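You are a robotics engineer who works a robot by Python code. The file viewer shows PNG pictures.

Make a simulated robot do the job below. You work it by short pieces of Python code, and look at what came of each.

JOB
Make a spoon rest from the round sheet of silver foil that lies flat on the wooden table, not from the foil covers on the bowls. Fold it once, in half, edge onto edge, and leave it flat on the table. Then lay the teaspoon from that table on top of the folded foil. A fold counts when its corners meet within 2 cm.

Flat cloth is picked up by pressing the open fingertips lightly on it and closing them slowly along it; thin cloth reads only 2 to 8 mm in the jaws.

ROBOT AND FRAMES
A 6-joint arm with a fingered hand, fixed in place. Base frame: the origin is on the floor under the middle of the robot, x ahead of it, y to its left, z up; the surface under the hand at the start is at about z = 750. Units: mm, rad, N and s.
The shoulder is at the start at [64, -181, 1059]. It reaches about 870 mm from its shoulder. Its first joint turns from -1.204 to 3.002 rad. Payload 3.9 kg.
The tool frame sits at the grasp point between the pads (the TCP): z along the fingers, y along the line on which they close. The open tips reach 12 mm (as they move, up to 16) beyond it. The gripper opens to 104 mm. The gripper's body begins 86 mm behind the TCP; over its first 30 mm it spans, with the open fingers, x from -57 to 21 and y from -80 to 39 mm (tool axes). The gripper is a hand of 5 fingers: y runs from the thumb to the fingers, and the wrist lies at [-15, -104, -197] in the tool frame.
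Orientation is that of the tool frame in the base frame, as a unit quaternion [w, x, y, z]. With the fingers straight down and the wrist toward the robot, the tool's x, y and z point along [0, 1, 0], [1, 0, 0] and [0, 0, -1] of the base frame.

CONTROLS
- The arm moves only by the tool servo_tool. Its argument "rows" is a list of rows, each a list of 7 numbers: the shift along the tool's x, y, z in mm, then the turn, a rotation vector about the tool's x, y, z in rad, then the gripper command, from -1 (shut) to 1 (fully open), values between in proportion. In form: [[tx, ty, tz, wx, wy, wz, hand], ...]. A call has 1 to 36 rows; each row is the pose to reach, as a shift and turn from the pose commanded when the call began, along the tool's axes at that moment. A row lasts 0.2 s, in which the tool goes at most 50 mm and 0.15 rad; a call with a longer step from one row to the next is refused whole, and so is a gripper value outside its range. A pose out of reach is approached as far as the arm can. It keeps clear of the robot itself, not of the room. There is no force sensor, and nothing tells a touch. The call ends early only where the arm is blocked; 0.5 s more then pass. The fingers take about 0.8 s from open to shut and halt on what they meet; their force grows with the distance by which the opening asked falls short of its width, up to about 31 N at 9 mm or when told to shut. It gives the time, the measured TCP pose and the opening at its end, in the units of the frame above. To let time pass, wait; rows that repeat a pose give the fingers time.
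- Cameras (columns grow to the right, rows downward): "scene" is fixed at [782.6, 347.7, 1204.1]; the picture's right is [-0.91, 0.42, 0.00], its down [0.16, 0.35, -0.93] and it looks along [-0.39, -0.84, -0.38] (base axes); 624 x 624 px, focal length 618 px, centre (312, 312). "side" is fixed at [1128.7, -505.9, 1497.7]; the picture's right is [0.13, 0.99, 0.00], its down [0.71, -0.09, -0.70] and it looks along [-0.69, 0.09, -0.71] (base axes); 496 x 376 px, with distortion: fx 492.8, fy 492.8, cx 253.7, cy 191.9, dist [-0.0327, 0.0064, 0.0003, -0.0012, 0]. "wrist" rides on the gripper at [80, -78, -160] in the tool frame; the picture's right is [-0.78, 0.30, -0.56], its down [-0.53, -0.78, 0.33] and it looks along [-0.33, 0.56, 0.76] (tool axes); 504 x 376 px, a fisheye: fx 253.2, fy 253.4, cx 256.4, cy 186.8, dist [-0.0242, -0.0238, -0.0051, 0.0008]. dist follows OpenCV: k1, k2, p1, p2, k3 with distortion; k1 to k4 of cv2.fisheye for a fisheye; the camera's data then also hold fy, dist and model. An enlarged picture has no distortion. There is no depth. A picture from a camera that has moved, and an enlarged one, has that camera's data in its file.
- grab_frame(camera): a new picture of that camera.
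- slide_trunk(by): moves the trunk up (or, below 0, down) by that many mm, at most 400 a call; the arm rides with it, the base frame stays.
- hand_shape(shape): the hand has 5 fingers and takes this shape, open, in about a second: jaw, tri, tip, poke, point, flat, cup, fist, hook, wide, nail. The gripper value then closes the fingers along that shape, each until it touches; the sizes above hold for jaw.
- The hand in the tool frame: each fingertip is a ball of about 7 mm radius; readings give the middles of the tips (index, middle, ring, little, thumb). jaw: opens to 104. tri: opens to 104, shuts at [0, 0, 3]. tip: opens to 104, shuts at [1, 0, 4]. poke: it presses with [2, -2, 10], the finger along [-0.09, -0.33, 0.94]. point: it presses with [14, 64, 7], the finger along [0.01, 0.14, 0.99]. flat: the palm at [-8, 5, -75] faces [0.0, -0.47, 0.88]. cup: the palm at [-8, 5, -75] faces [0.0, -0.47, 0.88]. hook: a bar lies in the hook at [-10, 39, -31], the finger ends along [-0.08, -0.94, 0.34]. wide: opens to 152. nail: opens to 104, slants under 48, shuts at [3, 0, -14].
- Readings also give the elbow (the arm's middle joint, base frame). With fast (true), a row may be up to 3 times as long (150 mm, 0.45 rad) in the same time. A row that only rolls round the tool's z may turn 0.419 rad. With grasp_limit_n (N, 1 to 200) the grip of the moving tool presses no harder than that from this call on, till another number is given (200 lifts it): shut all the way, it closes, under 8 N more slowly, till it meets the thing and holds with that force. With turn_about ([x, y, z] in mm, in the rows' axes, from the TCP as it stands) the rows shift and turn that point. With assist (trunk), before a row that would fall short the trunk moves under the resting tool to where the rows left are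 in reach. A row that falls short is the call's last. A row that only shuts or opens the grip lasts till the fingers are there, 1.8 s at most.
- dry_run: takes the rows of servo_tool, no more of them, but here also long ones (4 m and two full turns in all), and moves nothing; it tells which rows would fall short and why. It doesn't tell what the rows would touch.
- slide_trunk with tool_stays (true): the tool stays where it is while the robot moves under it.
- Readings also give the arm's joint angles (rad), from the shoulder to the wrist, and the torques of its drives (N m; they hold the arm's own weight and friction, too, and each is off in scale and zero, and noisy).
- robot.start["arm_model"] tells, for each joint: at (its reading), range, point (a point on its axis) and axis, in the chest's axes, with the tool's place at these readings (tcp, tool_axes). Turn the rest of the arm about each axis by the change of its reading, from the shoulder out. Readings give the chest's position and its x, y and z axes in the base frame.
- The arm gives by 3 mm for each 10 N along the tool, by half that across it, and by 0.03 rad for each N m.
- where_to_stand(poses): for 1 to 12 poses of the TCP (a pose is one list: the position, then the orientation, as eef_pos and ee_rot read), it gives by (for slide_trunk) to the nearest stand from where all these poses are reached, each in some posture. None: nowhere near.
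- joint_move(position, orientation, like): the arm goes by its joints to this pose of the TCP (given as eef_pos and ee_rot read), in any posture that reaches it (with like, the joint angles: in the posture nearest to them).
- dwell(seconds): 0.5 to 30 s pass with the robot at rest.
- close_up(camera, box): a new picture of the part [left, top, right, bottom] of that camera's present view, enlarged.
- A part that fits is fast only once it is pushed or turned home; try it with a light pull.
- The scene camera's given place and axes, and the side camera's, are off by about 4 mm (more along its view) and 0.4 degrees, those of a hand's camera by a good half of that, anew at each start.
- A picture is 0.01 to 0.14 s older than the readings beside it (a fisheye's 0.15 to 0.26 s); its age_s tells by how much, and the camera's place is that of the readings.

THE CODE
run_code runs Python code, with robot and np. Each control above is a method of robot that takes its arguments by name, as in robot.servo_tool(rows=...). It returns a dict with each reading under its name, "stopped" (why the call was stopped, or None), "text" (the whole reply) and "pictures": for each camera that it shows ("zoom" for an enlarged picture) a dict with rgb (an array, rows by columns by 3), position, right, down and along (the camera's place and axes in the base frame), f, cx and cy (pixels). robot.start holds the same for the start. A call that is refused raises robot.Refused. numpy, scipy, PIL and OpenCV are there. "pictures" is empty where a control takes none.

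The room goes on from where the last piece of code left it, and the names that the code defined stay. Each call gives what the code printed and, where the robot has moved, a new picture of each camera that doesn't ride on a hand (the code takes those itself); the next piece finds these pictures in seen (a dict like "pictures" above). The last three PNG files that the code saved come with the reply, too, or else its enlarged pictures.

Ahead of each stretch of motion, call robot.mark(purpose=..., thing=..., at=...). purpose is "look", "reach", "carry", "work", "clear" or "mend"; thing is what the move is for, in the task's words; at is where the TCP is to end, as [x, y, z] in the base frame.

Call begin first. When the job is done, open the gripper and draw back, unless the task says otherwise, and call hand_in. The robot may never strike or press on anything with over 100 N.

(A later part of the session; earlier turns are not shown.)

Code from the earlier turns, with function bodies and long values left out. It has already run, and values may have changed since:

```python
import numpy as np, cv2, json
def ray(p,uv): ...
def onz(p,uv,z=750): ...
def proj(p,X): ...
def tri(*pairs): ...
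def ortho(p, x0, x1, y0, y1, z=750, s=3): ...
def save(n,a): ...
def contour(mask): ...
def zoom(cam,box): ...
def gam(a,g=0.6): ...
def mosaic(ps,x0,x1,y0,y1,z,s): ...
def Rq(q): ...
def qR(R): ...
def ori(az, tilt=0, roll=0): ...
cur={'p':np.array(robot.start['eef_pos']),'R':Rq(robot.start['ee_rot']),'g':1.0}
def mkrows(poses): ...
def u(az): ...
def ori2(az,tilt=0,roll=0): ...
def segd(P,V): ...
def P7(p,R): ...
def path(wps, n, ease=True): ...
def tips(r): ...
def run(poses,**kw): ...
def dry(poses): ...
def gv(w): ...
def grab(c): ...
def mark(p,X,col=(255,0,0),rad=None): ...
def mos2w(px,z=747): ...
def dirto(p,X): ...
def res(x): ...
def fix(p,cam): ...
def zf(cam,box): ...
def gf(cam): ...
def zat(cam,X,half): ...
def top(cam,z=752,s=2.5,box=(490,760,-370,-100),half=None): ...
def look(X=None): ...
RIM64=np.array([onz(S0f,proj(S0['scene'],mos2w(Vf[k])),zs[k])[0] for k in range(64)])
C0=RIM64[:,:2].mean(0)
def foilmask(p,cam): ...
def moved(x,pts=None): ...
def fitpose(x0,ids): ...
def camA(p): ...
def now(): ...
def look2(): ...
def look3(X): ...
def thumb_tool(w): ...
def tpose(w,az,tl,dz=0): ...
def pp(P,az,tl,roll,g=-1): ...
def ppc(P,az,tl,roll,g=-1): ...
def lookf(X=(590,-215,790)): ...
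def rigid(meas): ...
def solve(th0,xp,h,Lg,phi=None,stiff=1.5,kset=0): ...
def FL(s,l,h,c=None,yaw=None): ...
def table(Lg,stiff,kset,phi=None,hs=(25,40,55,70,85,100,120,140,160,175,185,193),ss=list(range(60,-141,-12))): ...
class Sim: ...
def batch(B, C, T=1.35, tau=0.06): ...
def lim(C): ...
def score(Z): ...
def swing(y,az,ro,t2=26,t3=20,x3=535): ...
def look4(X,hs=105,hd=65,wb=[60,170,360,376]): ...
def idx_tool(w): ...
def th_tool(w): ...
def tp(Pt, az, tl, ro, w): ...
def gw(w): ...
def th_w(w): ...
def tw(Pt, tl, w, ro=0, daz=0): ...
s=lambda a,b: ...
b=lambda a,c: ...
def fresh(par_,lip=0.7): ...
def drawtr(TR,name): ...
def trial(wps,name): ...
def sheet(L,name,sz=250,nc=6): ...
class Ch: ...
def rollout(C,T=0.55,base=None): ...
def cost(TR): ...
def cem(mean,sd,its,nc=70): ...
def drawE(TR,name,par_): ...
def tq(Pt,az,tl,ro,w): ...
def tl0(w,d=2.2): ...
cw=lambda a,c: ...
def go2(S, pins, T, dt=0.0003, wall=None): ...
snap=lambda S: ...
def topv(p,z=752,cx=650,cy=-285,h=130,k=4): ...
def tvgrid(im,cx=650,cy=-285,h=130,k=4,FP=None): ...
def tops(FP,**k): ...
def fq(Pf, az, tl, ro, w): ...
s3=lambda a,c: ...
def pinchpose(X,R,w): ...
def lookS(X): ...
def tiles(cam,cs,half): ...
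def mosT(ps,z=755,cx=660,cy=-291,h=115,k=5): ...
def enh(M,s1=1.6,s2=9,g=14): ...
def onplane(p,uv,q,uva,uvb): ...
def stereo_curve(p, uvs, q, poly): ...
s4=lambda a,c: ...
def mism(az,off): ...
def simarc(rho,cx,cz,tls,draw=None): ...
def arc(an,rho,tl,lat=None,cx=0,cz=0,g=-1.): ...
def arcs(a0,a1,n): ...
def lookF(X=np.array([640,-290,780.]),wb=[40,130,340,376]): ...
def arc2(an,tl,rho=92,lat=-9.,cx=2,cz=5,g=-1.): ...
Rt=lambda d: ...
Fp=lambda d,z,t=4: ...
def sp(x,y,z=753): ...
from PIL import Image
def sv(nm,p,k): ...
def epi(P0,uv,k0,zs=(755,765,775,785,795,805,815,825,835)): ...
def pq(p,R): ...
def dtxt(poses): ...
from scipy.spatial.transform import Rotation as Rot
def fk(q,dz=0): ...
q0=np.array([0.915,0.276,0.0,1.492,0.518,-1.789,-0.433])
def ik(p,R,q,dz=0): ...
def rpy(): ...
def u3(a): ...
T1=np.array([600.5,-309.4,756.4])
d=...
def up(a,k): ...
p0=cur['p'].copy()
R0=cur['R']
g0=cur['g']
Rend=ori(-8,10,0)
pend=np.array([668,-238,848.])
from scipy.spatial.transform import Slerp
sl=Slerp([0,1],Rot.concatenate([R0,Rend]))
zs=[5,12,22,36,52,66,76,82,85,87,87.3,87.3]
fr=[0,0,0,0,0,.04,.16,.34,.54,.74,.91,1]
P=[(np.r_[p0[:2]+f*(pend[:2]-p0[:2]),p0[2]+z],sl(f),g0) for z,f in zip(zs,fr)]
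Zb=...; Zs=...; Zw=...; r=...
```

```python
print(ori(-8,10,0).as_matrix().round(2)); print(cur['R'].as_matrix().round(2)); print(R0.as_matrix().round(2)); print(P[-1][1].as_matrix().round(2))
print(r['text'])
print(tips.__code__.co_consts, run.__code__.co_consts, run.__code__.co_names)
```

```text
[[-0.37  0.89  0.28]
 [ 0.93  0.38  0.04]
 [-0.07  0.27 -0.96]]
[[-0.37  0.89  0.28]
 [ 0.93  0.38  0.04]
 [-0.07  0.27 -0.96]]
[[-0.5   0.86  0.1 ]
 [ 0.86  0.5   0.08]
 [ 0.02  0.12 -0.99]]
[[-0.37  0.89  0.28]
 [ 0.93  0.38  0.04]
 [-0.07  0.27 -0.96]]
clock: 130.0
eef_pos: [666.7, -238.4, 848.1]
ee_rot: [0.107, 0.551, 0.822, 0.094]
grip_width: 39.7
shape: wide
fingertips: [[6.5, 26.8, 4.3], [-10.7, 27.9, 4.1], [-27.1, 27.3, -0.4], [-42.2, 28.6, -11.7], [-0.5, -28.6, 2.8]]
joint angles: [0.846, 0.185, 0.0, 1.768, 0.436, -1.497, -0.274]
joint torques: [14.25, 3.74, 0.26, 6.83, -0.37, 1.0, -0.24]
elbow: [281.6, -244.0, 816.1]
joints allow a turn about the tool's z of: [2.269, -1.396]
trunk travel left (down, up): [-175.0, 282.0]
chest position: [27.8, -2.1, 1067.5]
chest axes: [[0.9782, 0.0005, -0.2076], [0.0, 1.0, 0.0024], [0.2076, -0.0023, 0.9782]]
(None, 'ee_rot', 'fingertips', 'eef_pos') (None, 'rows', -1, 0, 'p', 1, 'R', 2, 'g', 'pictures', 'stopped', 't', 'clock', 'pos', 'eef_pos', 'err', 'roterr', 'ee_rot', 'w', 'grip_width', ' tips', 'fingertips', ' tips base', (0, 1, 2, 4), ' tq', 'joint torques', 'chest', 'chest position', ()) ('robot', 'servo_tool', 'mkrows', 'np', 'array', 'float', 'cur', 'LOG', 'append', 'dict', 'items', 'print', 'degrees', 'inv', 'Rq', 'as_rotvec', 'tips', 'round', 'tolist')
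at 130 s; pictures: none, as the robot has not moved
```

```python
import types,builtins
used={}
def names(c):
    out=set(c.co_names)
    for k in c.co_consts:
        if isinstance(k,types.CodeType): out|=names(k)
    return out
for nm_ in 'ori path dry run tips gw u tq fq tl0 pinchpose lookF gf zf zat b s cw tri onz proj topv mkrows save gam stereo_curve lookS look4'.split():
    fn_=globals().get(nm_)
    if fn_ is None: continue
    print(nm_,[ (n_,type(globals()[n_]).__name__) for n_ in names(fn_.__code__) if n_ in globals() and n_ not in('np','robot')])
R0=Rot.from_matrix(np.array([[0,1,0],[1,0,0],[0,0,-1.]]).T)
print(ori(30,7,1).as_matrix().round(2), ori(-8,10,0).as_matrix().round(2))
```

```text
ori [('R0', 'Rotation'), ('Rot', 'type')]
path [('Slerp', 'type'), ('CubicSpline', 'type'), ('cur', 'dict'), ('Rot', 'type')]
dry [('mkrows', 'function')]
run [('LOG', 'list'), ('Rq', 'function'), ('cur', 'dict'), ('tips', 'function'), ('mkrows', 'function')]
tips [('Rq', 'function')]
gw []
u []
tq [('th_tool', 'function'), ('gw', 'function'), ('OFF', 'ndarray'), ('ori', 'function')]
fq [('gw', 'function'), ('OFF', 'ndarray'), ('ori', 'function')]
tl0 []
pinchpose [('gw', 'function'), ('OFF', 'ndarray')]
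lookF [('gam', 'function'), ('up', 'function'), ('zat', 'function'), ('zf', 'function'), ('save', 'function')]
gf [('grab', 'function'), ('fix', 'function')]
zf [('fix', 'function'), ('zoom', 'function')]
zat [('gf', 'function'), ('proj', 'function'), ('zf', 'function')]
b []
s []
cw []
tri [('solve', 'function'), ('ray', 'function')]
onz [('ray', 'function')]
proj [('cv2', 'module')]
topv [('gam', 'function'), ('proj', 'function'), ('c_', 'Image'), ('cv2', 'module')]
mkrows [('cur', 'dict')]
save [('save', 'function'), ('Image', 'module')]
gam []
stereo_curve [('proj', 'function'), ('ray', 'function'), ('cKDTree', 'type')]
lookS [('gam', 'function'), ('up', 'function'), ('zat', 'function'), ('zf', 'function'), ('save', 'function')]
look4 [('gam', 'function'), ('up', 'function'), ('zat', 'function'), ('zf', 'function'), ('save', 'function')]
[[-0.5   0.86  0.1 ]
 [ 0.86  0.5   0.08]
 [ 0.02  0.12 -0.99]] [[ 0.14  0.98  0.17]
 [ 0.99 -0.14 -0.02]
 [-0.    0.17 -0.98]]
at 130 s; pictures: none, as the robot has not moved
```

```python
def T3(nm,bb=None,ss=None,ww=None):
    a=[]
    if bb: a.append((Zb,b(*bb)))
    if ss: a.append((Zs,s(*ss)))
    if ww: a.append((Zw,cw(*ww)))
    X_,e_=tri(*a); print(nm,X_.round(0),np.round(e_,1)); return X_
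print(cw(100,100))
T3('right end',(247,401),(283,643),(560,508))
T3('right kink',(295,339),(340,528))
T3('right rim2',None,(278,430),(485,662))
T3('right tip',(563,380),(335,333),(355,722))
T3('hem',(615,390),(352,293),(298,733))
T3('rp top',None,(408,340),(345,690))
T3('ridge end',(643,433),(475,283),(225,615))
T3('peak',(472,483),(810,340),(285,192))
T3('l2',(455,597),(910,405),(218,120))
T3('left end',(602,767),(968,440),(112,98))
T3('cr1',(410,692),(808,540))
T3('cr2',(452,716),(825,512))
T3('cr3',(368,625),(630,585))
T3('cr4',(300,540),(497,630))
T3('low1',(662,715),None,(35,148))
T3('low2',(688,595),None,(35,467))
T3('low3',(674,500),None,(135,657))
for ww in [(35,148),(8,185),(0,235),(0,350),(35,467),(100,570),(135,657),(200,703),(255,703),(360,722),(405,710),(430,685)]: print(ww,np.ravel(onz(Zw,cw(*ww),755)).round(0))
for ss in [(245,595),(243,540),(255,470),(278,430)]: print(ss,np.ravel(onz(Zs,s(*ss),755)).round(0))
```

```text
[50. 50.]
right end [ 721. -356.  772.] [2.6 0.3 2.5]
right kink [ 706. -340.  795.] [0.1 0.1]
right rim2 [ 663. -346.  777.] [1.3 1.3]
right tip [ 632. -324.  771.] [1.2 1.2 1.6]
hem [ 620. -314.  769.] [0.5 0.8 1.2]
rp top [ 635. -310.  774.] [6.7 6.7]
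ridge end [ 623. -282.  774.] [1.5 1.2 0.7]
peak [ 681. -219.  815.] [1.7 1.5 2. ]
l2 [ 693. -195.  800.] [1.2 1.8 1.9]
left end [ 681. -167.  770.] [13.9  4.9 11.5]
cr1 [ 704. -215.  761.] [0.5 0.5]
cr2 [ 695. -207.  758.] [0.2 0.2]
cr3 [ 706. -261.  751.] [0.2 0.2]
cr4 [ 716. -299.  756.] [0.1 0.1]
low1 [ 656. -170.  775.] [5.9 5.9]
low2 [ 624. -232.  754.] [1.2 1.2]
low3 [ 614. -278.  752.] [0.8 0.8]
(35, 148) [ 676. -170.  755.]
(8, 185) [ 663. -175.  755.]
(0, 235) [ 652. -184.  755.]
(0, 350) [ 634. -206.  755.]
(35, 467) [ 623. -231.  755.]
(100, 570) [ 618. -258.  755.]
(135, 657) [ 612. -277.  755.]
(200, 703) [ 616. -295.  755.]
(255, 703) [ 624. -307.  755.]
(360, 722) [ 640. -335.  755.]
(405, 710) [ 651. -345.  755.]
(430, 685) [ 661. -350.  755.]
(245, 595) [ 698. -359.  755.]
(243, 540) [ 682. -356.  755.]
(255, 470) [ 662. -349.  755.]
(278, 430) [ 650. -340.  755.]
at 130 s; pictures: none, as the robot has not moved
```

```python
print(np.linalg.norm(np.diff(np.r_[RIM64,RIM64[:1]][:,:2],axis=0),axis=1).sum(), C0)
robot.mark(purpose='reach',thing='silver foil',at=[667.,-238.,848.])
_r=robot.hand_shape(shape='flat'); cur['g']=1.0
print(_r['text'])
_X=np.array([660,-240,880.])
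Zb=zat('scene',_X,170); Zs=zat('side',_X,190); Zw=zf('wrist',[100,0,476,376])
save('a.png',up(gam(Zb['rgb'],0.8),1.6));save('b.png',up(gam(Zs['rgb']),2.2));save('c.png',up(gam(Zw['rgb'],0.8),2))
```

```text
672.2762858524567 [ 623.76 -237.62]
clock: 130.9
eef_pos: [666.7, -238.3, 848.2]
ee_rot: [0.105, 0.551, 0.823, 0.094]
grip_width: 96.1
shape: flat
fingertips: [[11.6, 91.9, -20.4], [-9.9, 97.4, -11.8], [-32.0, 93.9, -19.9], [-53.4, 71.1, -30.6], [45.4, 53.5, -45.9]]
joint angles: [0.848, 0.185, 0.0, 1.766, 0.438, -1.499, -0.274]
joint torques: [14.3, 4.02, 0.14, 6.97, -0.35, 1.03, -0.16]
elbow: [281.6, -244.0, 816.1]
trunk travel left (down, up): [-175.0, 282.0]
chest position: [27.8, -2.1, 1067.5]
chest axes: [[0.9782, 0.0005, -0.2076], [0.0, 1.0, 0.0024], [0.2076, -0.0023, 0.9782]]
at 131 s; pictures: scene, side, a.png, b.png, c.png
```

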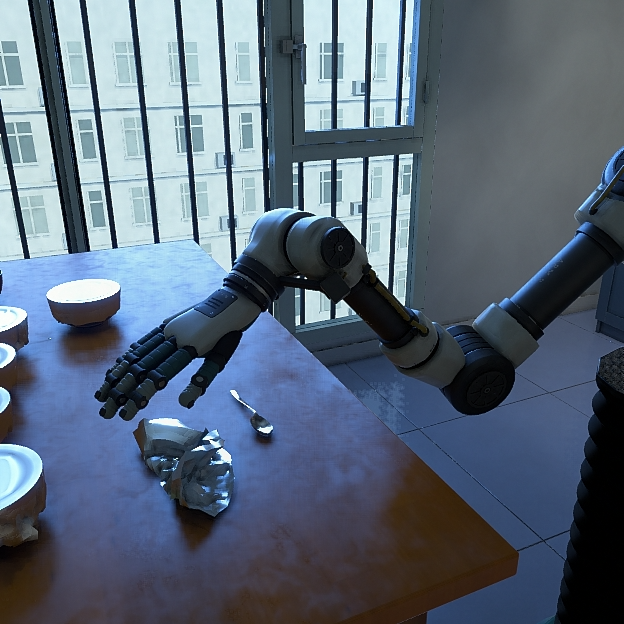

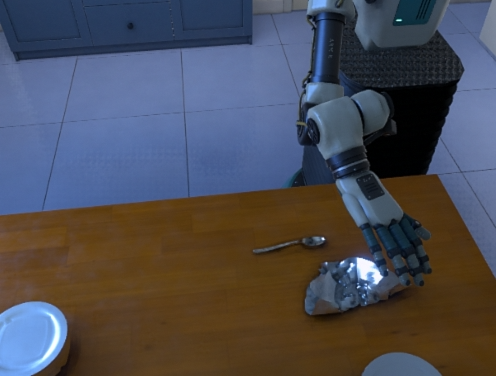

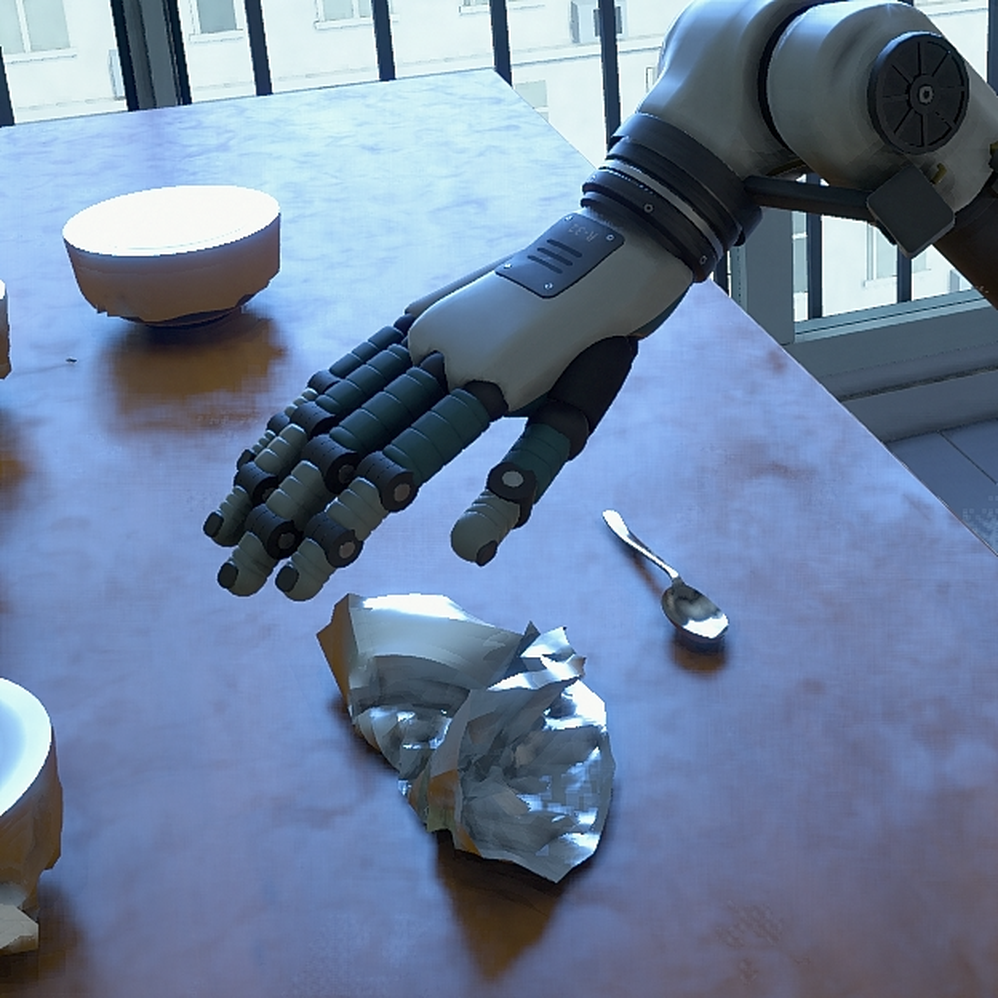

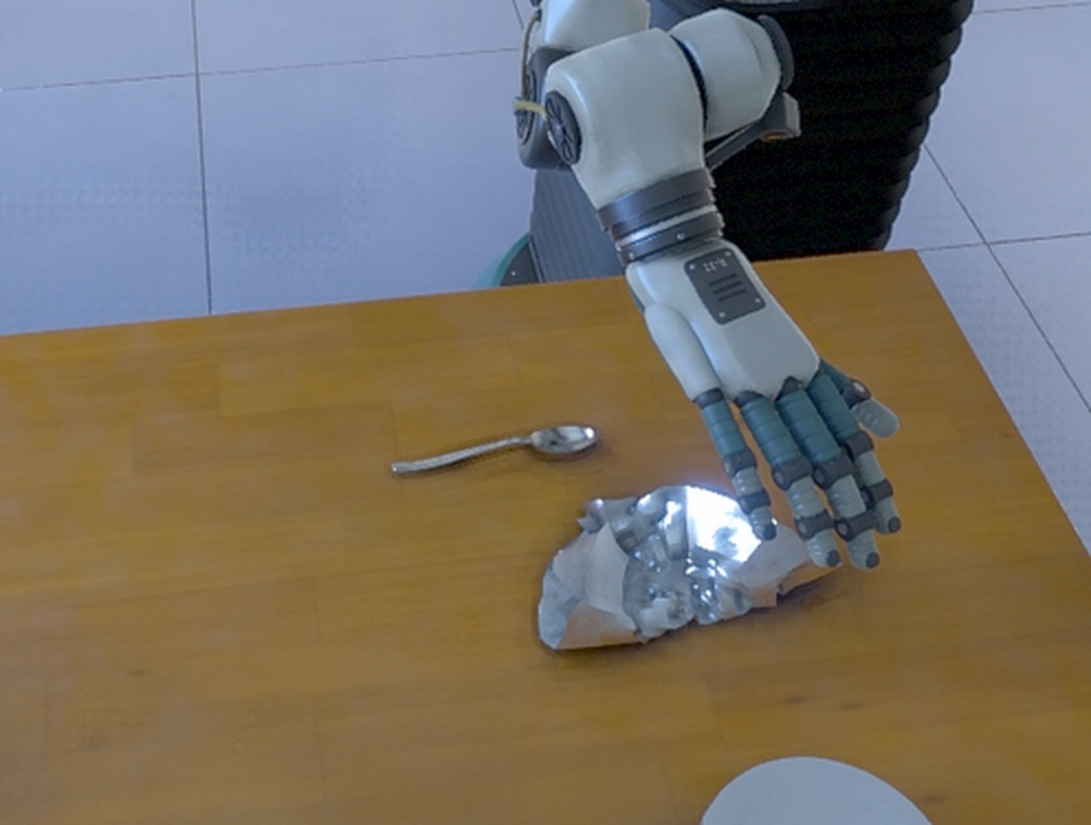

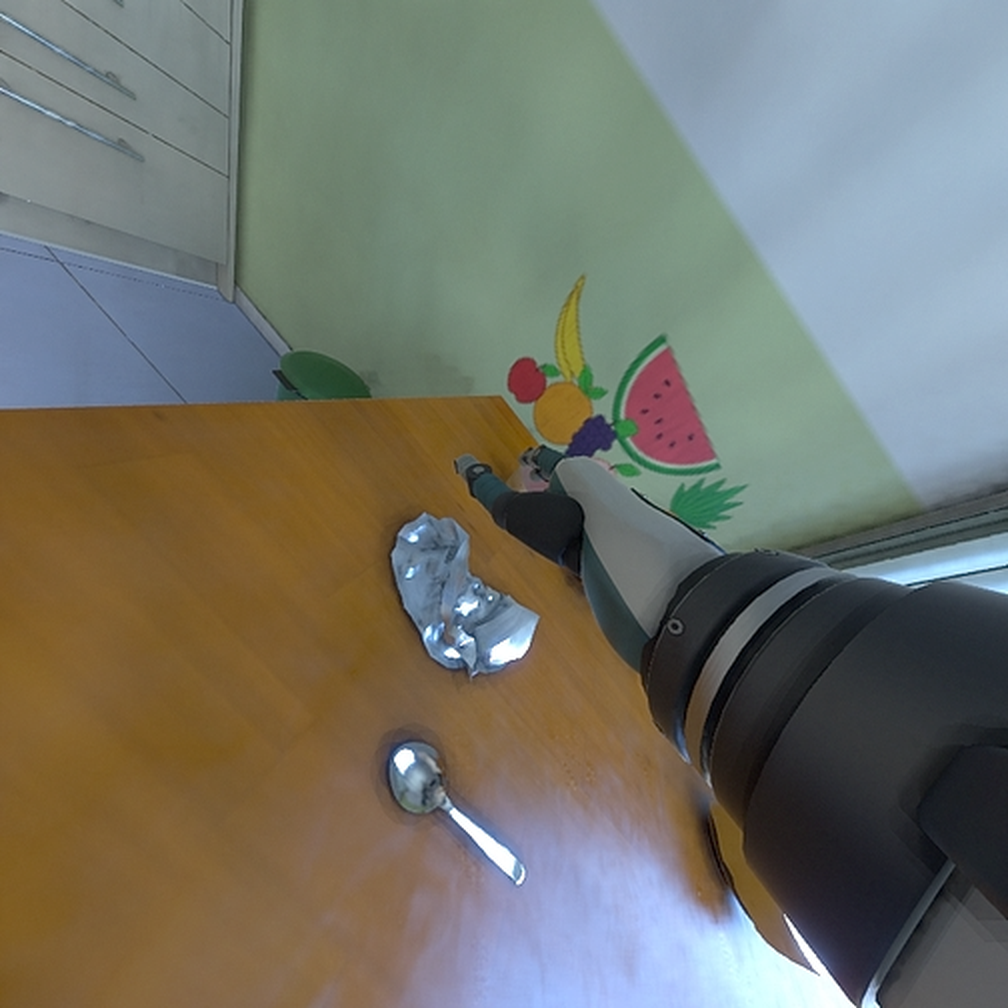

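```python
import re
_t=robot.dry_run(rows=[[0,0,0,0,0,0,1]])['text']; print(_t)
_a=np.array(eval(re.search(r'\[\[.*\]\]',_t).group(0)))
print(cur['R'].inv().apply(_a-np.array([666.7,-238.3,848.2])).round(1))
_X=np.array([690,-230,890.])
Zb=zat('scene',_X,110); Zs=zat('side',_X,120); Zw=zf('wrist',[220,130,420,330])
save('a.png',up(gam(Zb['rgb'],0.7),1.6));save('b.png',up(gam(Zs['rgb']),2.2));save('c.png',up(gam(Zw['rgb'],0.7),2))
```

```text
every row is in reach
fingertips at the last pose, as now bent (base frame): [[738.0, -193.0, 893.0], [753.0, -210.0, 888.0], [755.0, -233.0, 896.0], [740.0, -262.0, 902.0], [684.0, -177.0, 905.0]]
[[ 12.3  92.3 -21.7]
 [ -8.7  97.9 -13.4]
 [-31.3  93.1 -21.4]
 [-53.   70.5 -32.4]
 [ 46.3  53.7 -47.5]]
at 131 s; pictures: scene, side, a.png, b.png, c.png
```

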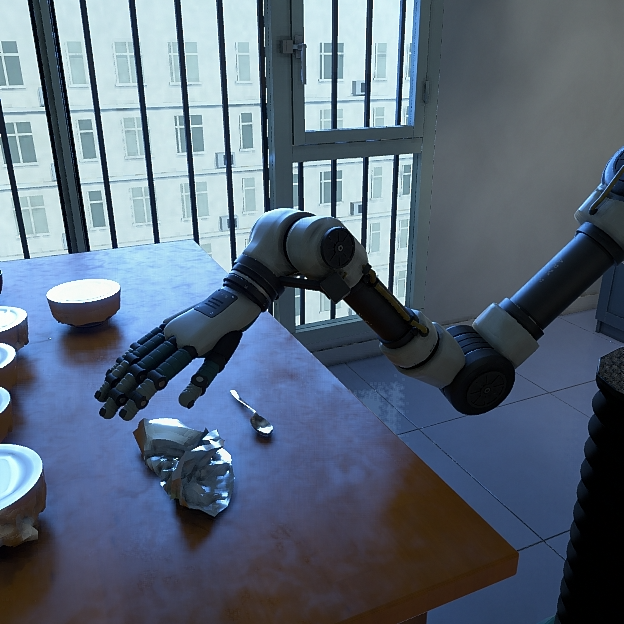

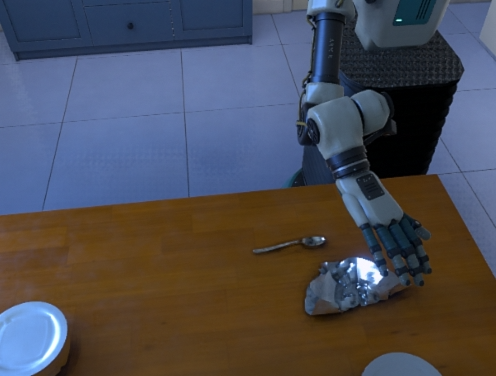

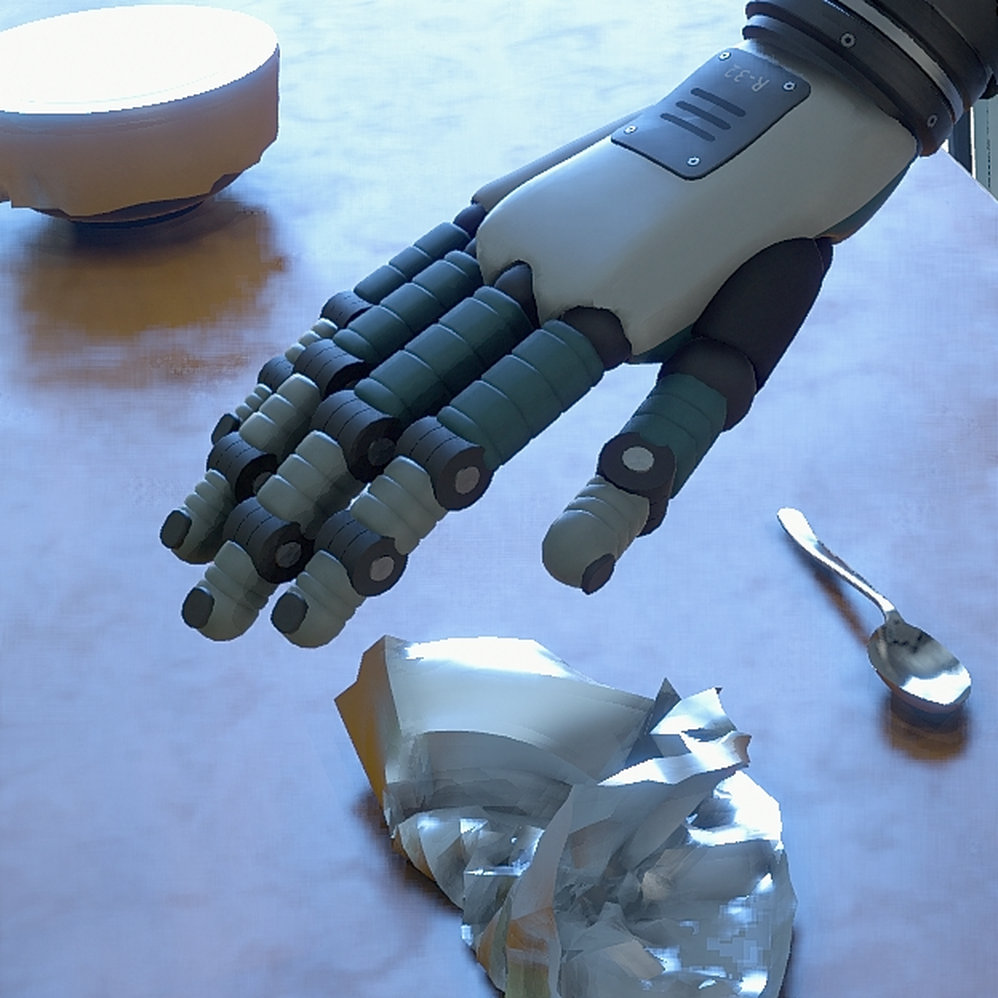

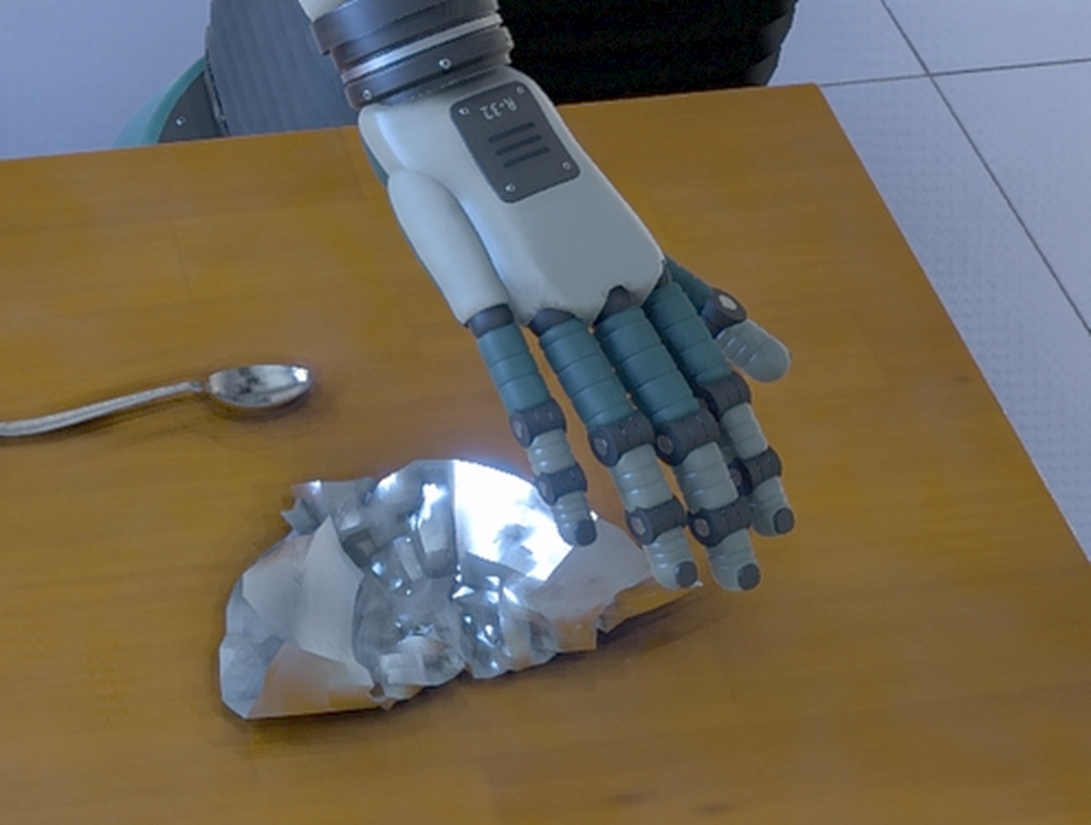

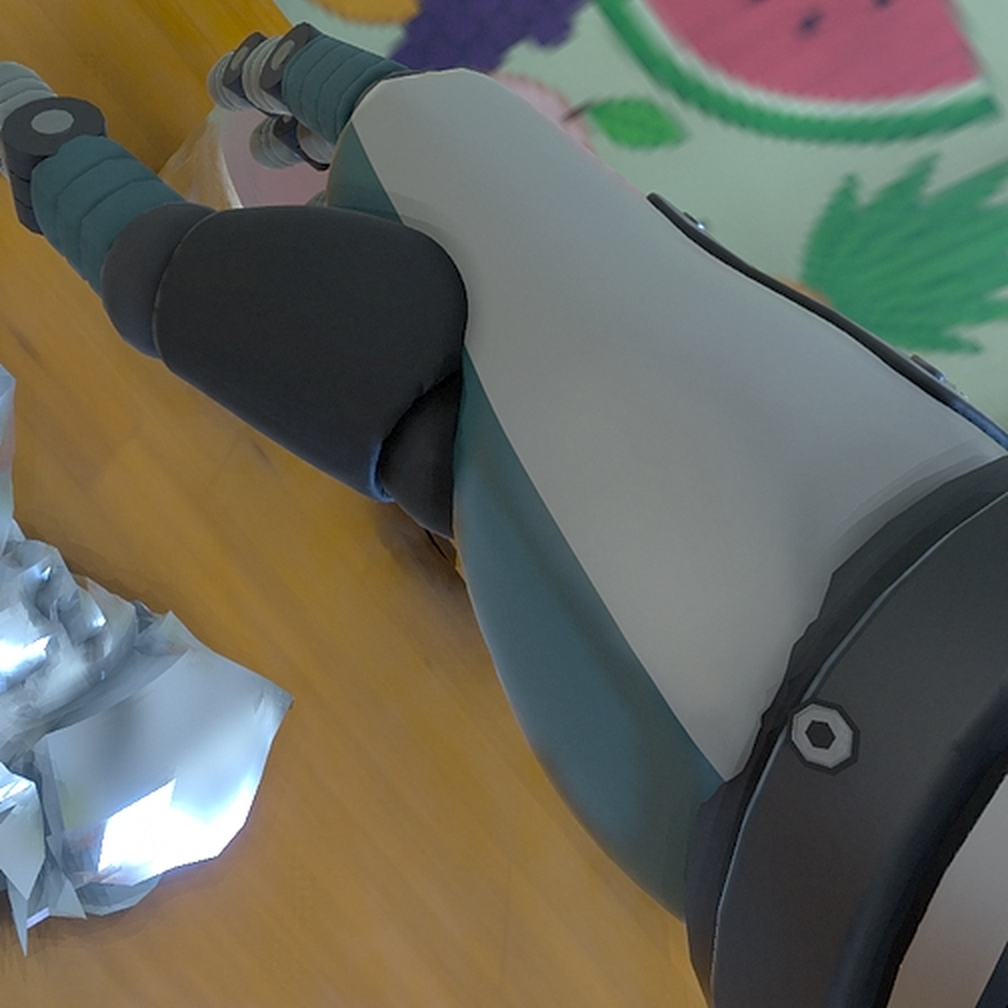

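```python
_pm=np.array([666.7,-238.3,848.2]); _Rm=Rq([0.105,0.551,0.823,0.094])
PE=np.array([0,.882,.471]); PN=np.array([0,-.471,.882]); PO=np.array([-8,5,-75.])
def palmc(X):
    t_=_Rm.inv().apply(X-_pm); return np.round([t_[0],(t_-PO)@PE,(t_-PO)@PN],1)
for nm_,kw_ in [('th IP disc',dict(bb=(636,458),ss=(726,305),ww=(52,122))),('th MCP',dict(bb=(705,385),ww=(170,280))),('th meta',dict(bb=(770,295),ww=(330,320))),('idx PIP disc',dict(bb=(466,481),ww=(282,55))),('idx DIP disc',dict(bb=(382,568),ww=(238,60))),('mid nail',dict(bb=(197,608),ss=(748,577))),('idx MCP',dict(bb=(590,340),ss=(668,280))),('mid MCP',dict(bb=(515,295),ss=(618,310)))]:
    print(palmc(T3(nm_,**kw_)))
_G=gf('side')
for uv in [(362,372),(372,360),(385,354),(400,352),(415,354),(430,361),(441,373)]: print(uv,[np.ravel(onz(_G,np.array(uv,float),z_)).round(0) for z_ in (800,815)])
```

```text
th IP disc [ 658. -187.  902.] [15.3  6.  15.8]
[47.4 29.1 10.3]
th MCP [ 637. -220.  905.] [9.1 9.1]
[24.2 -1.5 15.9]
th meta [ 621. -231.  924.] [3.7 3.7]
[ 18.8 -24.4   1.1]
idx PIP disc [ 701. -201.  910.] [2.2 2.2]
[18.  62.1 -2.9]
idx DIP disc [ 721. -195.  895.] [3.3 3.3]
[16.4 85.3  7.6]
mid nail [ 760. -209.  891.] [0. 0.]
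[-10.1 117.    6.6]
idx MCP [ 669. -213.  934.] [0.3 0.3]
[ 16.6  23.6 -19.4]
mid MCP [ 681. -235.  937.] [0.6 0.6]
[ -9.   26.1 -21.4]
(362, 372) [array([ 840., -307.,  800.]), array([ 846., -311.,  815.])]
(372, 360) [array([ 824., -287.,  800.]), array([ 831., -292.,  815.])]
(385, 354) [array([ 818., -265.,  800.]), array([ 824., -270.,  815.])]
(400, 352) [array([ 818., -242.,  800.]), array([ 824., -247.,  815.])]
(415, 354) [array([ 824., -220.,  800.]), array([ 831., -226.,  815.])]
(430, 361) [array([ 838., -202.,  800.]), array([ 844., -208.,  815.])]
(441, 373) [array([ 858., -193.,  800.]), array([ 864., -199.,  815.])]
at 131 s; pictures: none, as the robot has not moved
```

```python
def pal(X,az,tl,ro=0,al=25,xx=-10,n=0):
    R_=ori(az,tl,ro); t_=PO+al*PE+n*PN; t_=np.array([xx,t_[1],t_[2]])
    return (np.array(X,float)-R_.apply(t_)+np.array([1.6,.3,-1.0]),R_,1.0)
_W=[((673,-241,912),22,17,3.5),((676,-237,901),19,19.5,3),((680,-231,885),15.5,22.5,2),((684,-225,868),12,25,1),((687,-220,852),9.5,27,.4),((689,-218,838),8,28.5,0),((688,-217,827),8,29,0),((683,-217,819),8,29,0),((675,-217,814),8,29,0),((666,-217,809),8,29,0),((657,-217,803),8,29,0),((649,-217,797),8,29,0),((644,-217,793),8,29,0)]
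_P=[pal(*w_) for w_ in _W]
_q=q0.copy()
for p_ in _P[::3]:
    _q,_e=ik(p_[0],p_[1],_q); _K=fk(_q)[2]; print(p_[0].round(0),round(_e,1),'elbow',_K[3].round(0),'j5',_K[4].round(0),'wrist',_K[5].round(0))
print(dtxt(_P))
```

```text
[ 662. -231.  843.] 0.0 elbow [ 276. -263.  818.] j5 [ 365. -266.  867.] wrist [ 527. -315. 1000.]
[ 685. -213.  798.] 0.0 elbow [ 247. -210.  784.] j5 [ 342. -211.  819.] wrist [ 515. -268.  933.]
[ 695. -206.  758.] 0.0 elbow [ 226. -186.  770.] j5 [ 326. -186.  790.] wrist [ 512. -247.  879.]
[ 673. -206.  740.] 0.0 elbow [ 202. -186.  758.] j5 [ 302. -186.  776.] wrist [ 490. -247.  861.]
[ 651. -206.  724.] 0.0 elbow [ 178. -186.  748.] j5 [ 278. -187.  764.] wrist [ 468. -247.  845.]
every row is in reach
fingertips at the last pose, as now bent (base frame): [[717.0, -185.0, 787.0], [729.0, -204.0, 783.0], [725.0, -227.0, 788.0], [703.0, -252.0, 786.0], [667.0, -157.0, 791.0]]
at 131 s; pictures: scene, side
```

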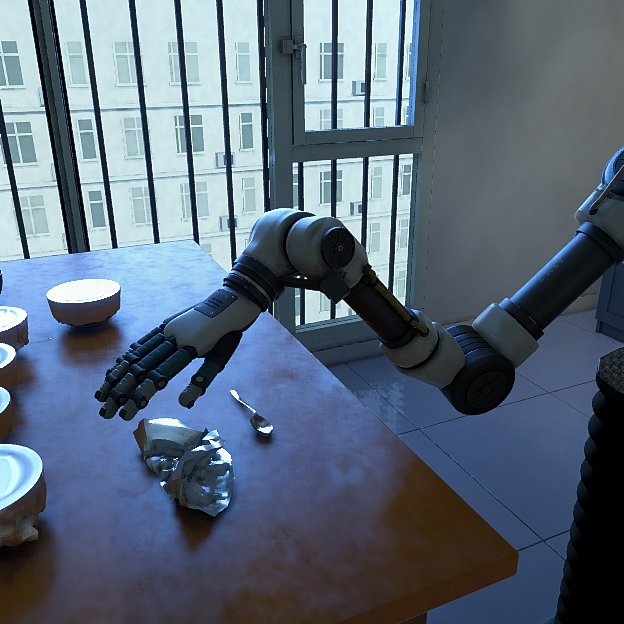

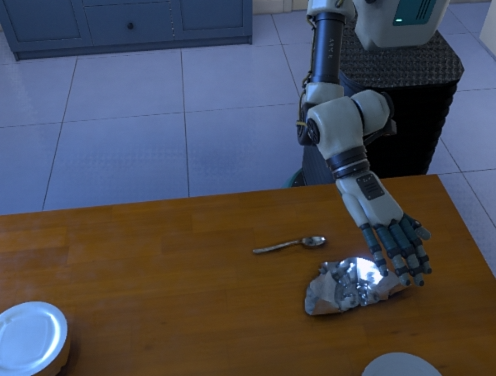

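```python
robot.mark(purpose='work',thing='silver foil',at=[float(x) for x in _P[-1][0].round(0)])
_r=run(_P)
Zb,Zs,Zw=lookF([665,-255,770],wb=[150,90,400,340])
```

```text
stopped None t 134.0 pos [648.9, -205.2, 725.0] err [-2.23  0.62  1.41] roterr [-0.13 -0.17  0.08] w 0.3
 tips [[12.0, 95.9, -23.8], [-10.0, 106.1, -18.8], [-33.4, 96.8, -24.3], [-54.3, 72.7, -32.8], [39.4, 57.8, -46.9]]
 tips base [[718.8, -183.3, 792.4], [733.0, -203.6, 793.1], [725.5, -228.2, 793.4], [670.9, -162.3, 794.0]]
 tq [9.73, 0.9, 0.49, 8.22, -0.75, 1.1, -0.19] chest [27.2, -1.3, 1067.5]
at 134 s; pictures: scene, side, a.png, b.png, c.png
```

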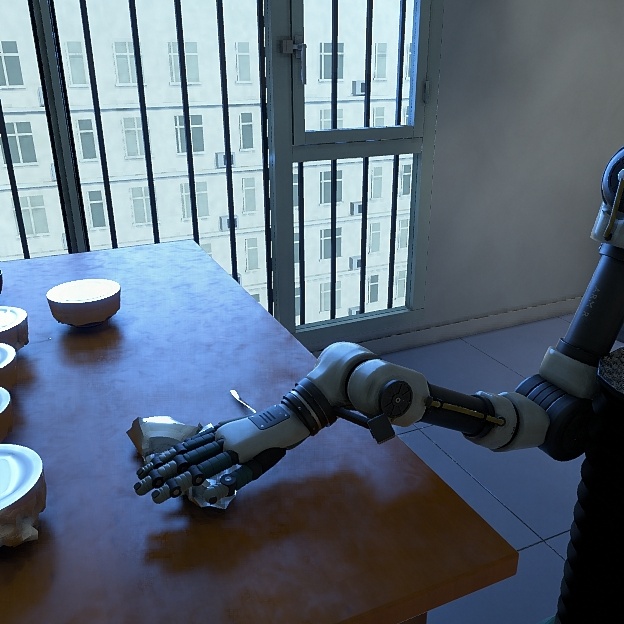

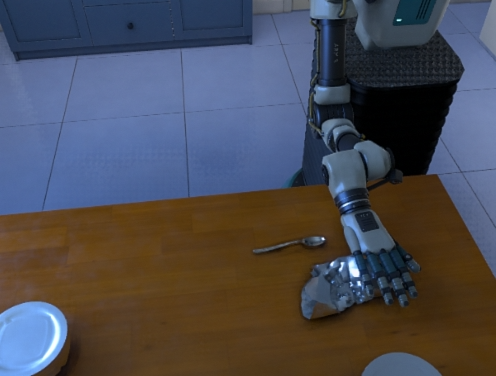

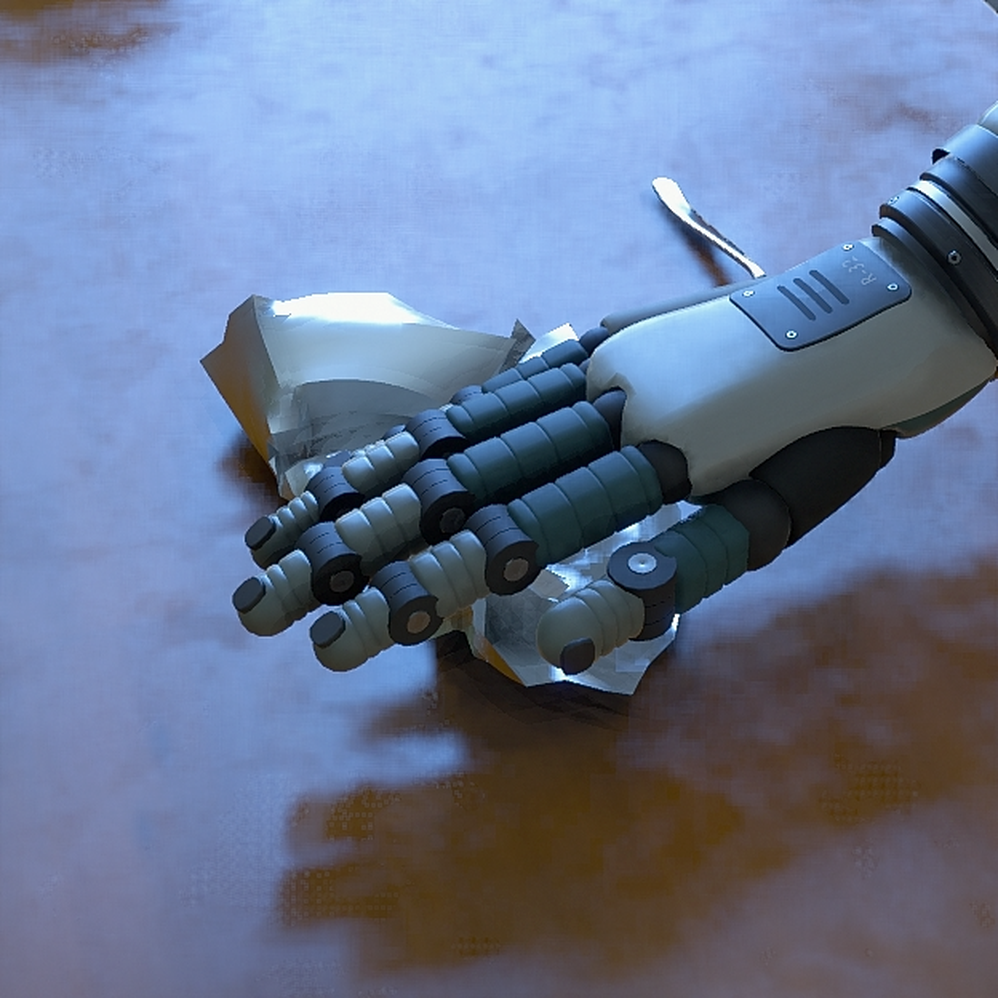

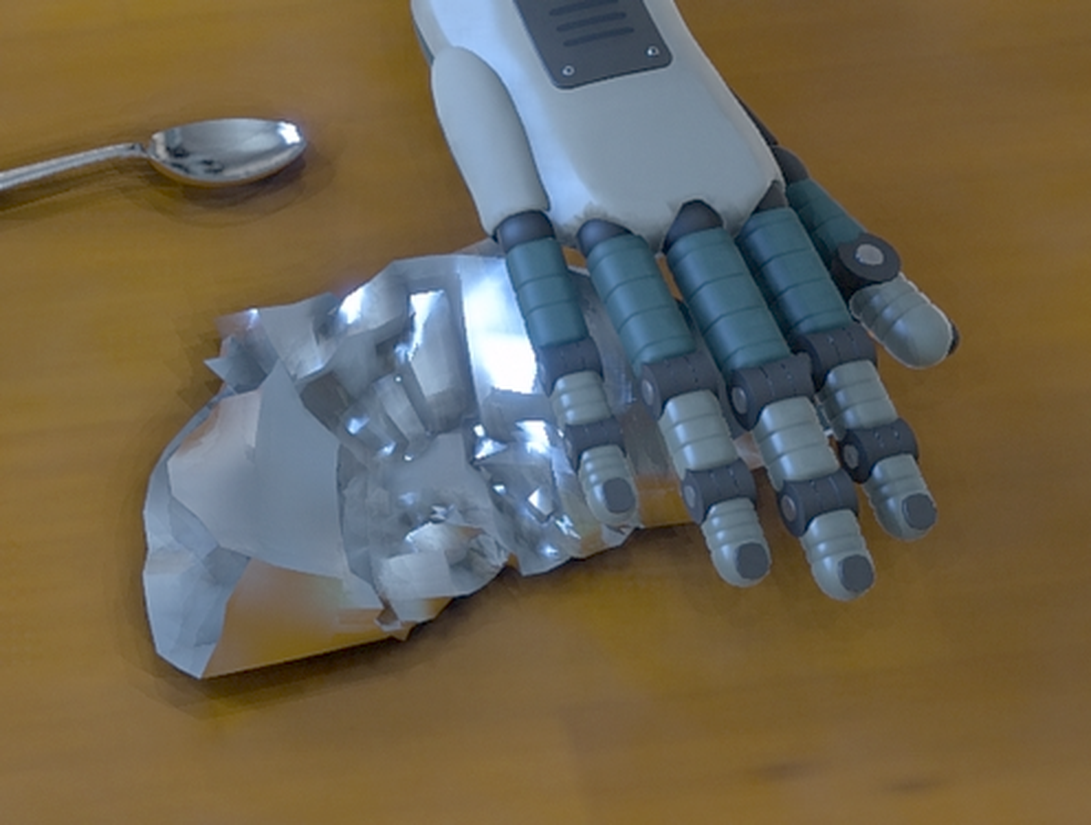

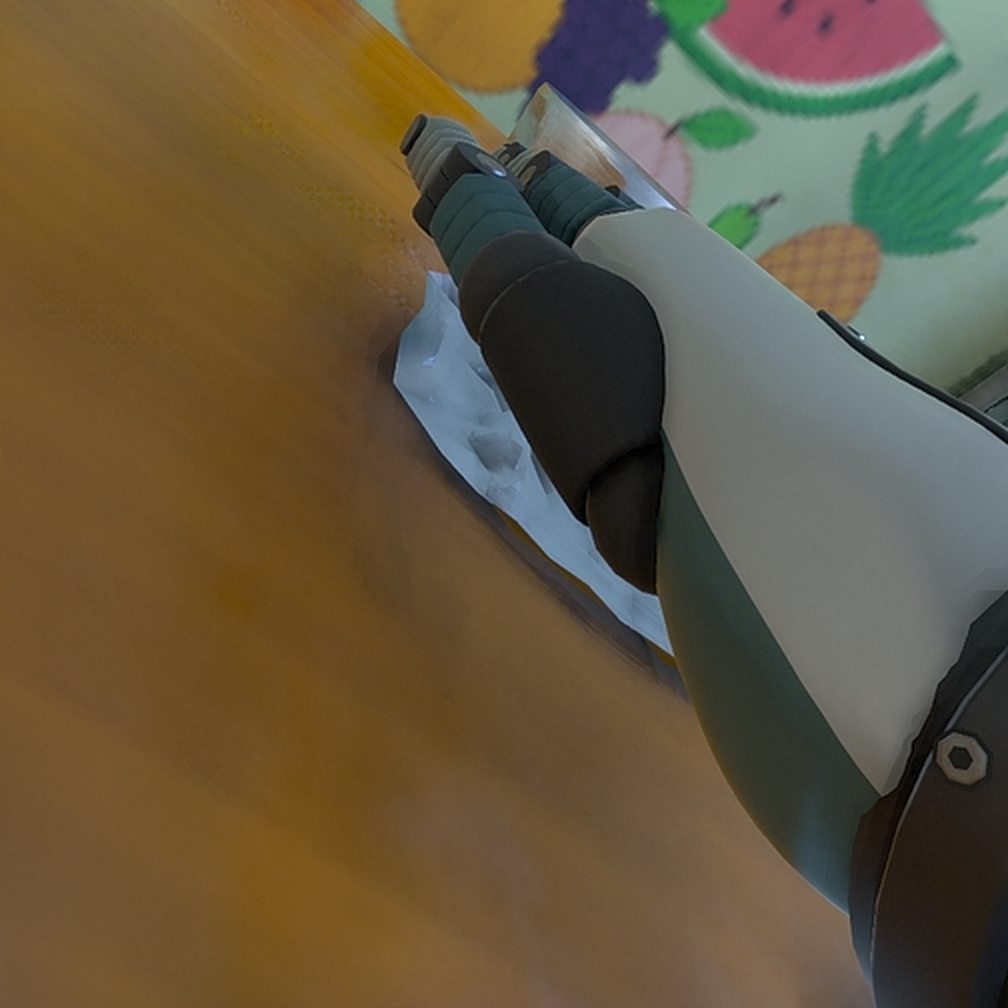

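```python
_W=[((640,-217,789),8,29,0),((635,-217,783),8,28.7,0),((631,-217,777),8,28.4,0),((628,-217,771),8,28,0),((626.5,-217,766),8,27.5,0),((626,-217,763),8,27,0)]
_P=[pal(*w_) for w_ in _W]
if dry(_P):
    robot.mark(purpose='work',thing='silver foil',at=[float(x) for x in _P[-1][0].round(0)])
    _r=run(_P)
    Zb,Zs,Zw=lookF([655,-255,770],wb=[150,90,400,340])
```

```text
would fall short: row 2, 3, 4, 5, 6 (row 2: the arm would meet the robot's body; short by 10.0 mm and 0.0 rad; another posture of the arm reaches the last pose; with assist the robot looks for a place from which the rows are in reach)
at 134 s; pictures: scene, side
```

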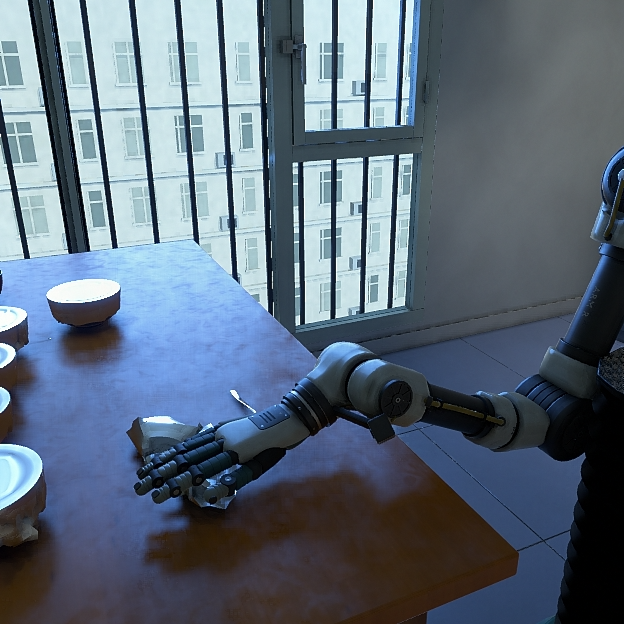

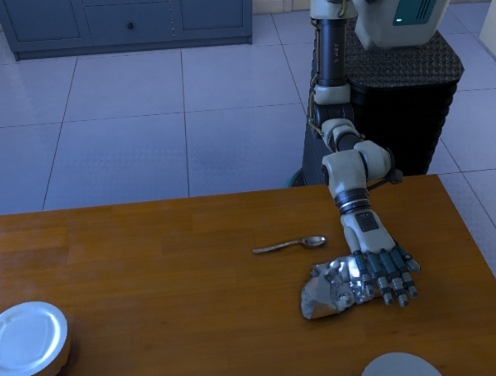

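```python
for az_,tl_,xe_,ye_ in [(8,24,640,-217),(12,26,640,-217),(14,27,638,-217),(16,27,636,-217),(20,27,634,-217),(12,27,640,-225),(14,27,636,-225),(8,27,650,-217)]:
    _P=[pal((644+(xe_-644)*f_,-217+(ye_+217)*f_,793-31*z_),8+(az_-8)*f_,29+(tl_-29)*f_) for f_,z_ in zip((.2,.45,.68,.85,.96,1),(.1,.3,.52,.72,.9,1))]
    _q,_e=ik(_P[-1][0],_P[-1][1],_q); print(az_,tl_,xe_,ye_,fk(_q)[2][3].round(0),dtxt(_P)[:110].replace('\n',' | '))
for ss in [(412,10),(425,60),(440,110),(470,200),(495,240)]: print(ss,np.ravel(onz(Zs,s(*ss),803)).round(0))
print('spoon tip',np.ravel(onz(Zs,s(307,140),762)).round(0),'junction',np.ravel(onz(Zs,s(148,150),762)).round(0))
```

```text
8 24 640 -217 [ 175. -185.  747.] every row is in reach | fingertips at the last pose, as now bent (base frame): [[715.0, -183.0, 755.0], [729.0, 
12 26 640 -217 [ 173. -199.  747.] would fall short: row 4, 5, 6 (row 4: the arm would meet the robot's body; short by 8.0 mm and 0.017 rad; anot
14 27 638 -217 [ 170. -207.  747.] would fall short: row 3, 4, 5, 6 (row 3: the arm would meet the robot's body; short by 10.0 mm and 0.035 rad; 
16 27 636 -217 [ 169. -214.  747.] would fall short: row 2, 3, 4, 5, 6 (row 2: the arm would meet the robot's body; short by 4.0 mm and 0.017 rad
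20 27 634 -217 [ 169. -228.  749.] would fall short: row 2, 3, 4, 5, 6 (row 2: the arm would meet the robot's body; short by 5.0 mm and 0.035 rad
12 27 640 -225 [ 170. -208.  747.] would fall short: row 3, 4, 5, 6 (row 3: the arm would meet the robot's body; short by 9.0 mm and 0.017 rad; a
14 27 636 -225 [ 167. -216.  747.] would fall short: row 2, 3, 4, 5, 6 (row 2: the arm would meet the robot's body; short by 5.0 mm and 0.017 rad
8 27 650 -217 [ 179. -186.  749.] every row is in reach | fingertips at the last pose, as now bent (base frame): [[725.0, -183.0, 759.0], [739.0, 
(412, 10) [ 553. -265.  803.]
(425, 60) [ 571. -266.  803.]
(440, 110) [ 588. -266.  803.]
(470, 200) [ 619. -266.  803.]
(495, 240) [ 632. -263.  803.]
spoon tip [ 562. -292.  762.] junction [ 559. -337.  762.]
at 134 s; pictures: scene, side
```

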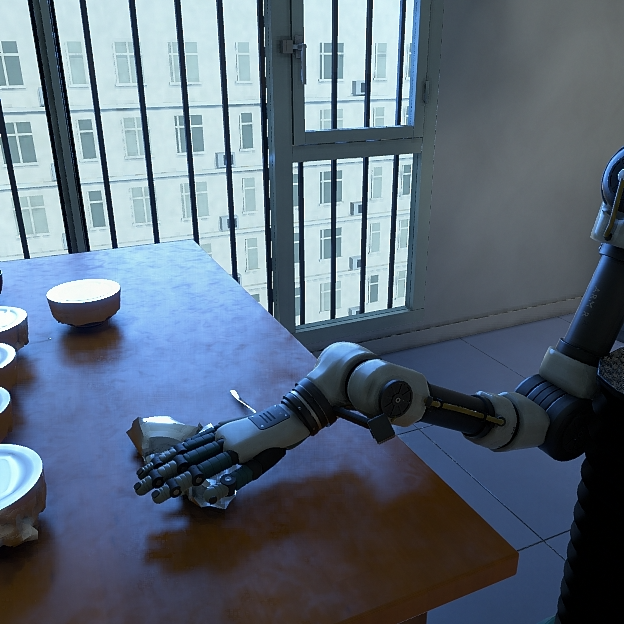

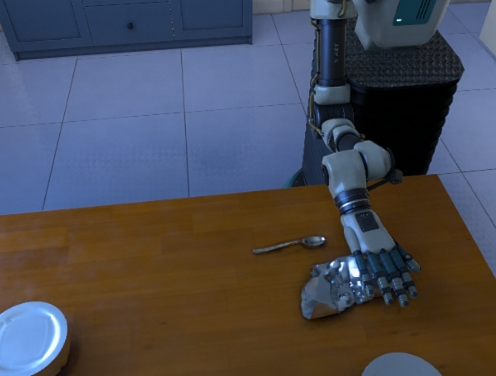

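```python
_W=[((643,-217,789),8,28.6,0),((642.5,-217,783),7.6,28,0),((643,-217,777),7.2,27.5,0),((644.5,-217,771),7,27.2,0),((646,-217,766),7,27,0),((647,-217,763),7,27,0)]
_P=[pal(*w_) for w_ in _W]
if dry(_P):
    robot.mark(purpose='work',thing='silver foil',at=[float(x) for x in _P[-1][0].round(0)])
    _r=run(_P)
    Zb,Zs,Zw=lookF([670,-255,770],wb=[150,90,400,340])
```

```text
every row is in reach
stopped None t 135.7 pos [649.9, -205.9, 693.9] err [-2.05  0.31  0.51] roterr [-0.19 -0.04  0.07] w 0.3
 tips [[12.0, 95.9, -23.8], [-10.0, 106.1, -18.8], [-33.4, 96.8, -24.3], [-54.3, 72.7, -32.8], [39.4, 57.8, -46.9]]
 tips base [[722.3, -185.0, 758.9], [736.3, -205.5, 759.1], [728.4, -230.0, 759.7], [674.9, -163.2, 762.0]]
 tq [10.08, 0.93, 0.3, 7.78, -0.64, 0.9, -0.16] chest [27.1, -1.2, 1067.5]
at 136 s; pictures: scene, side, a.png, b.png, c.png
```

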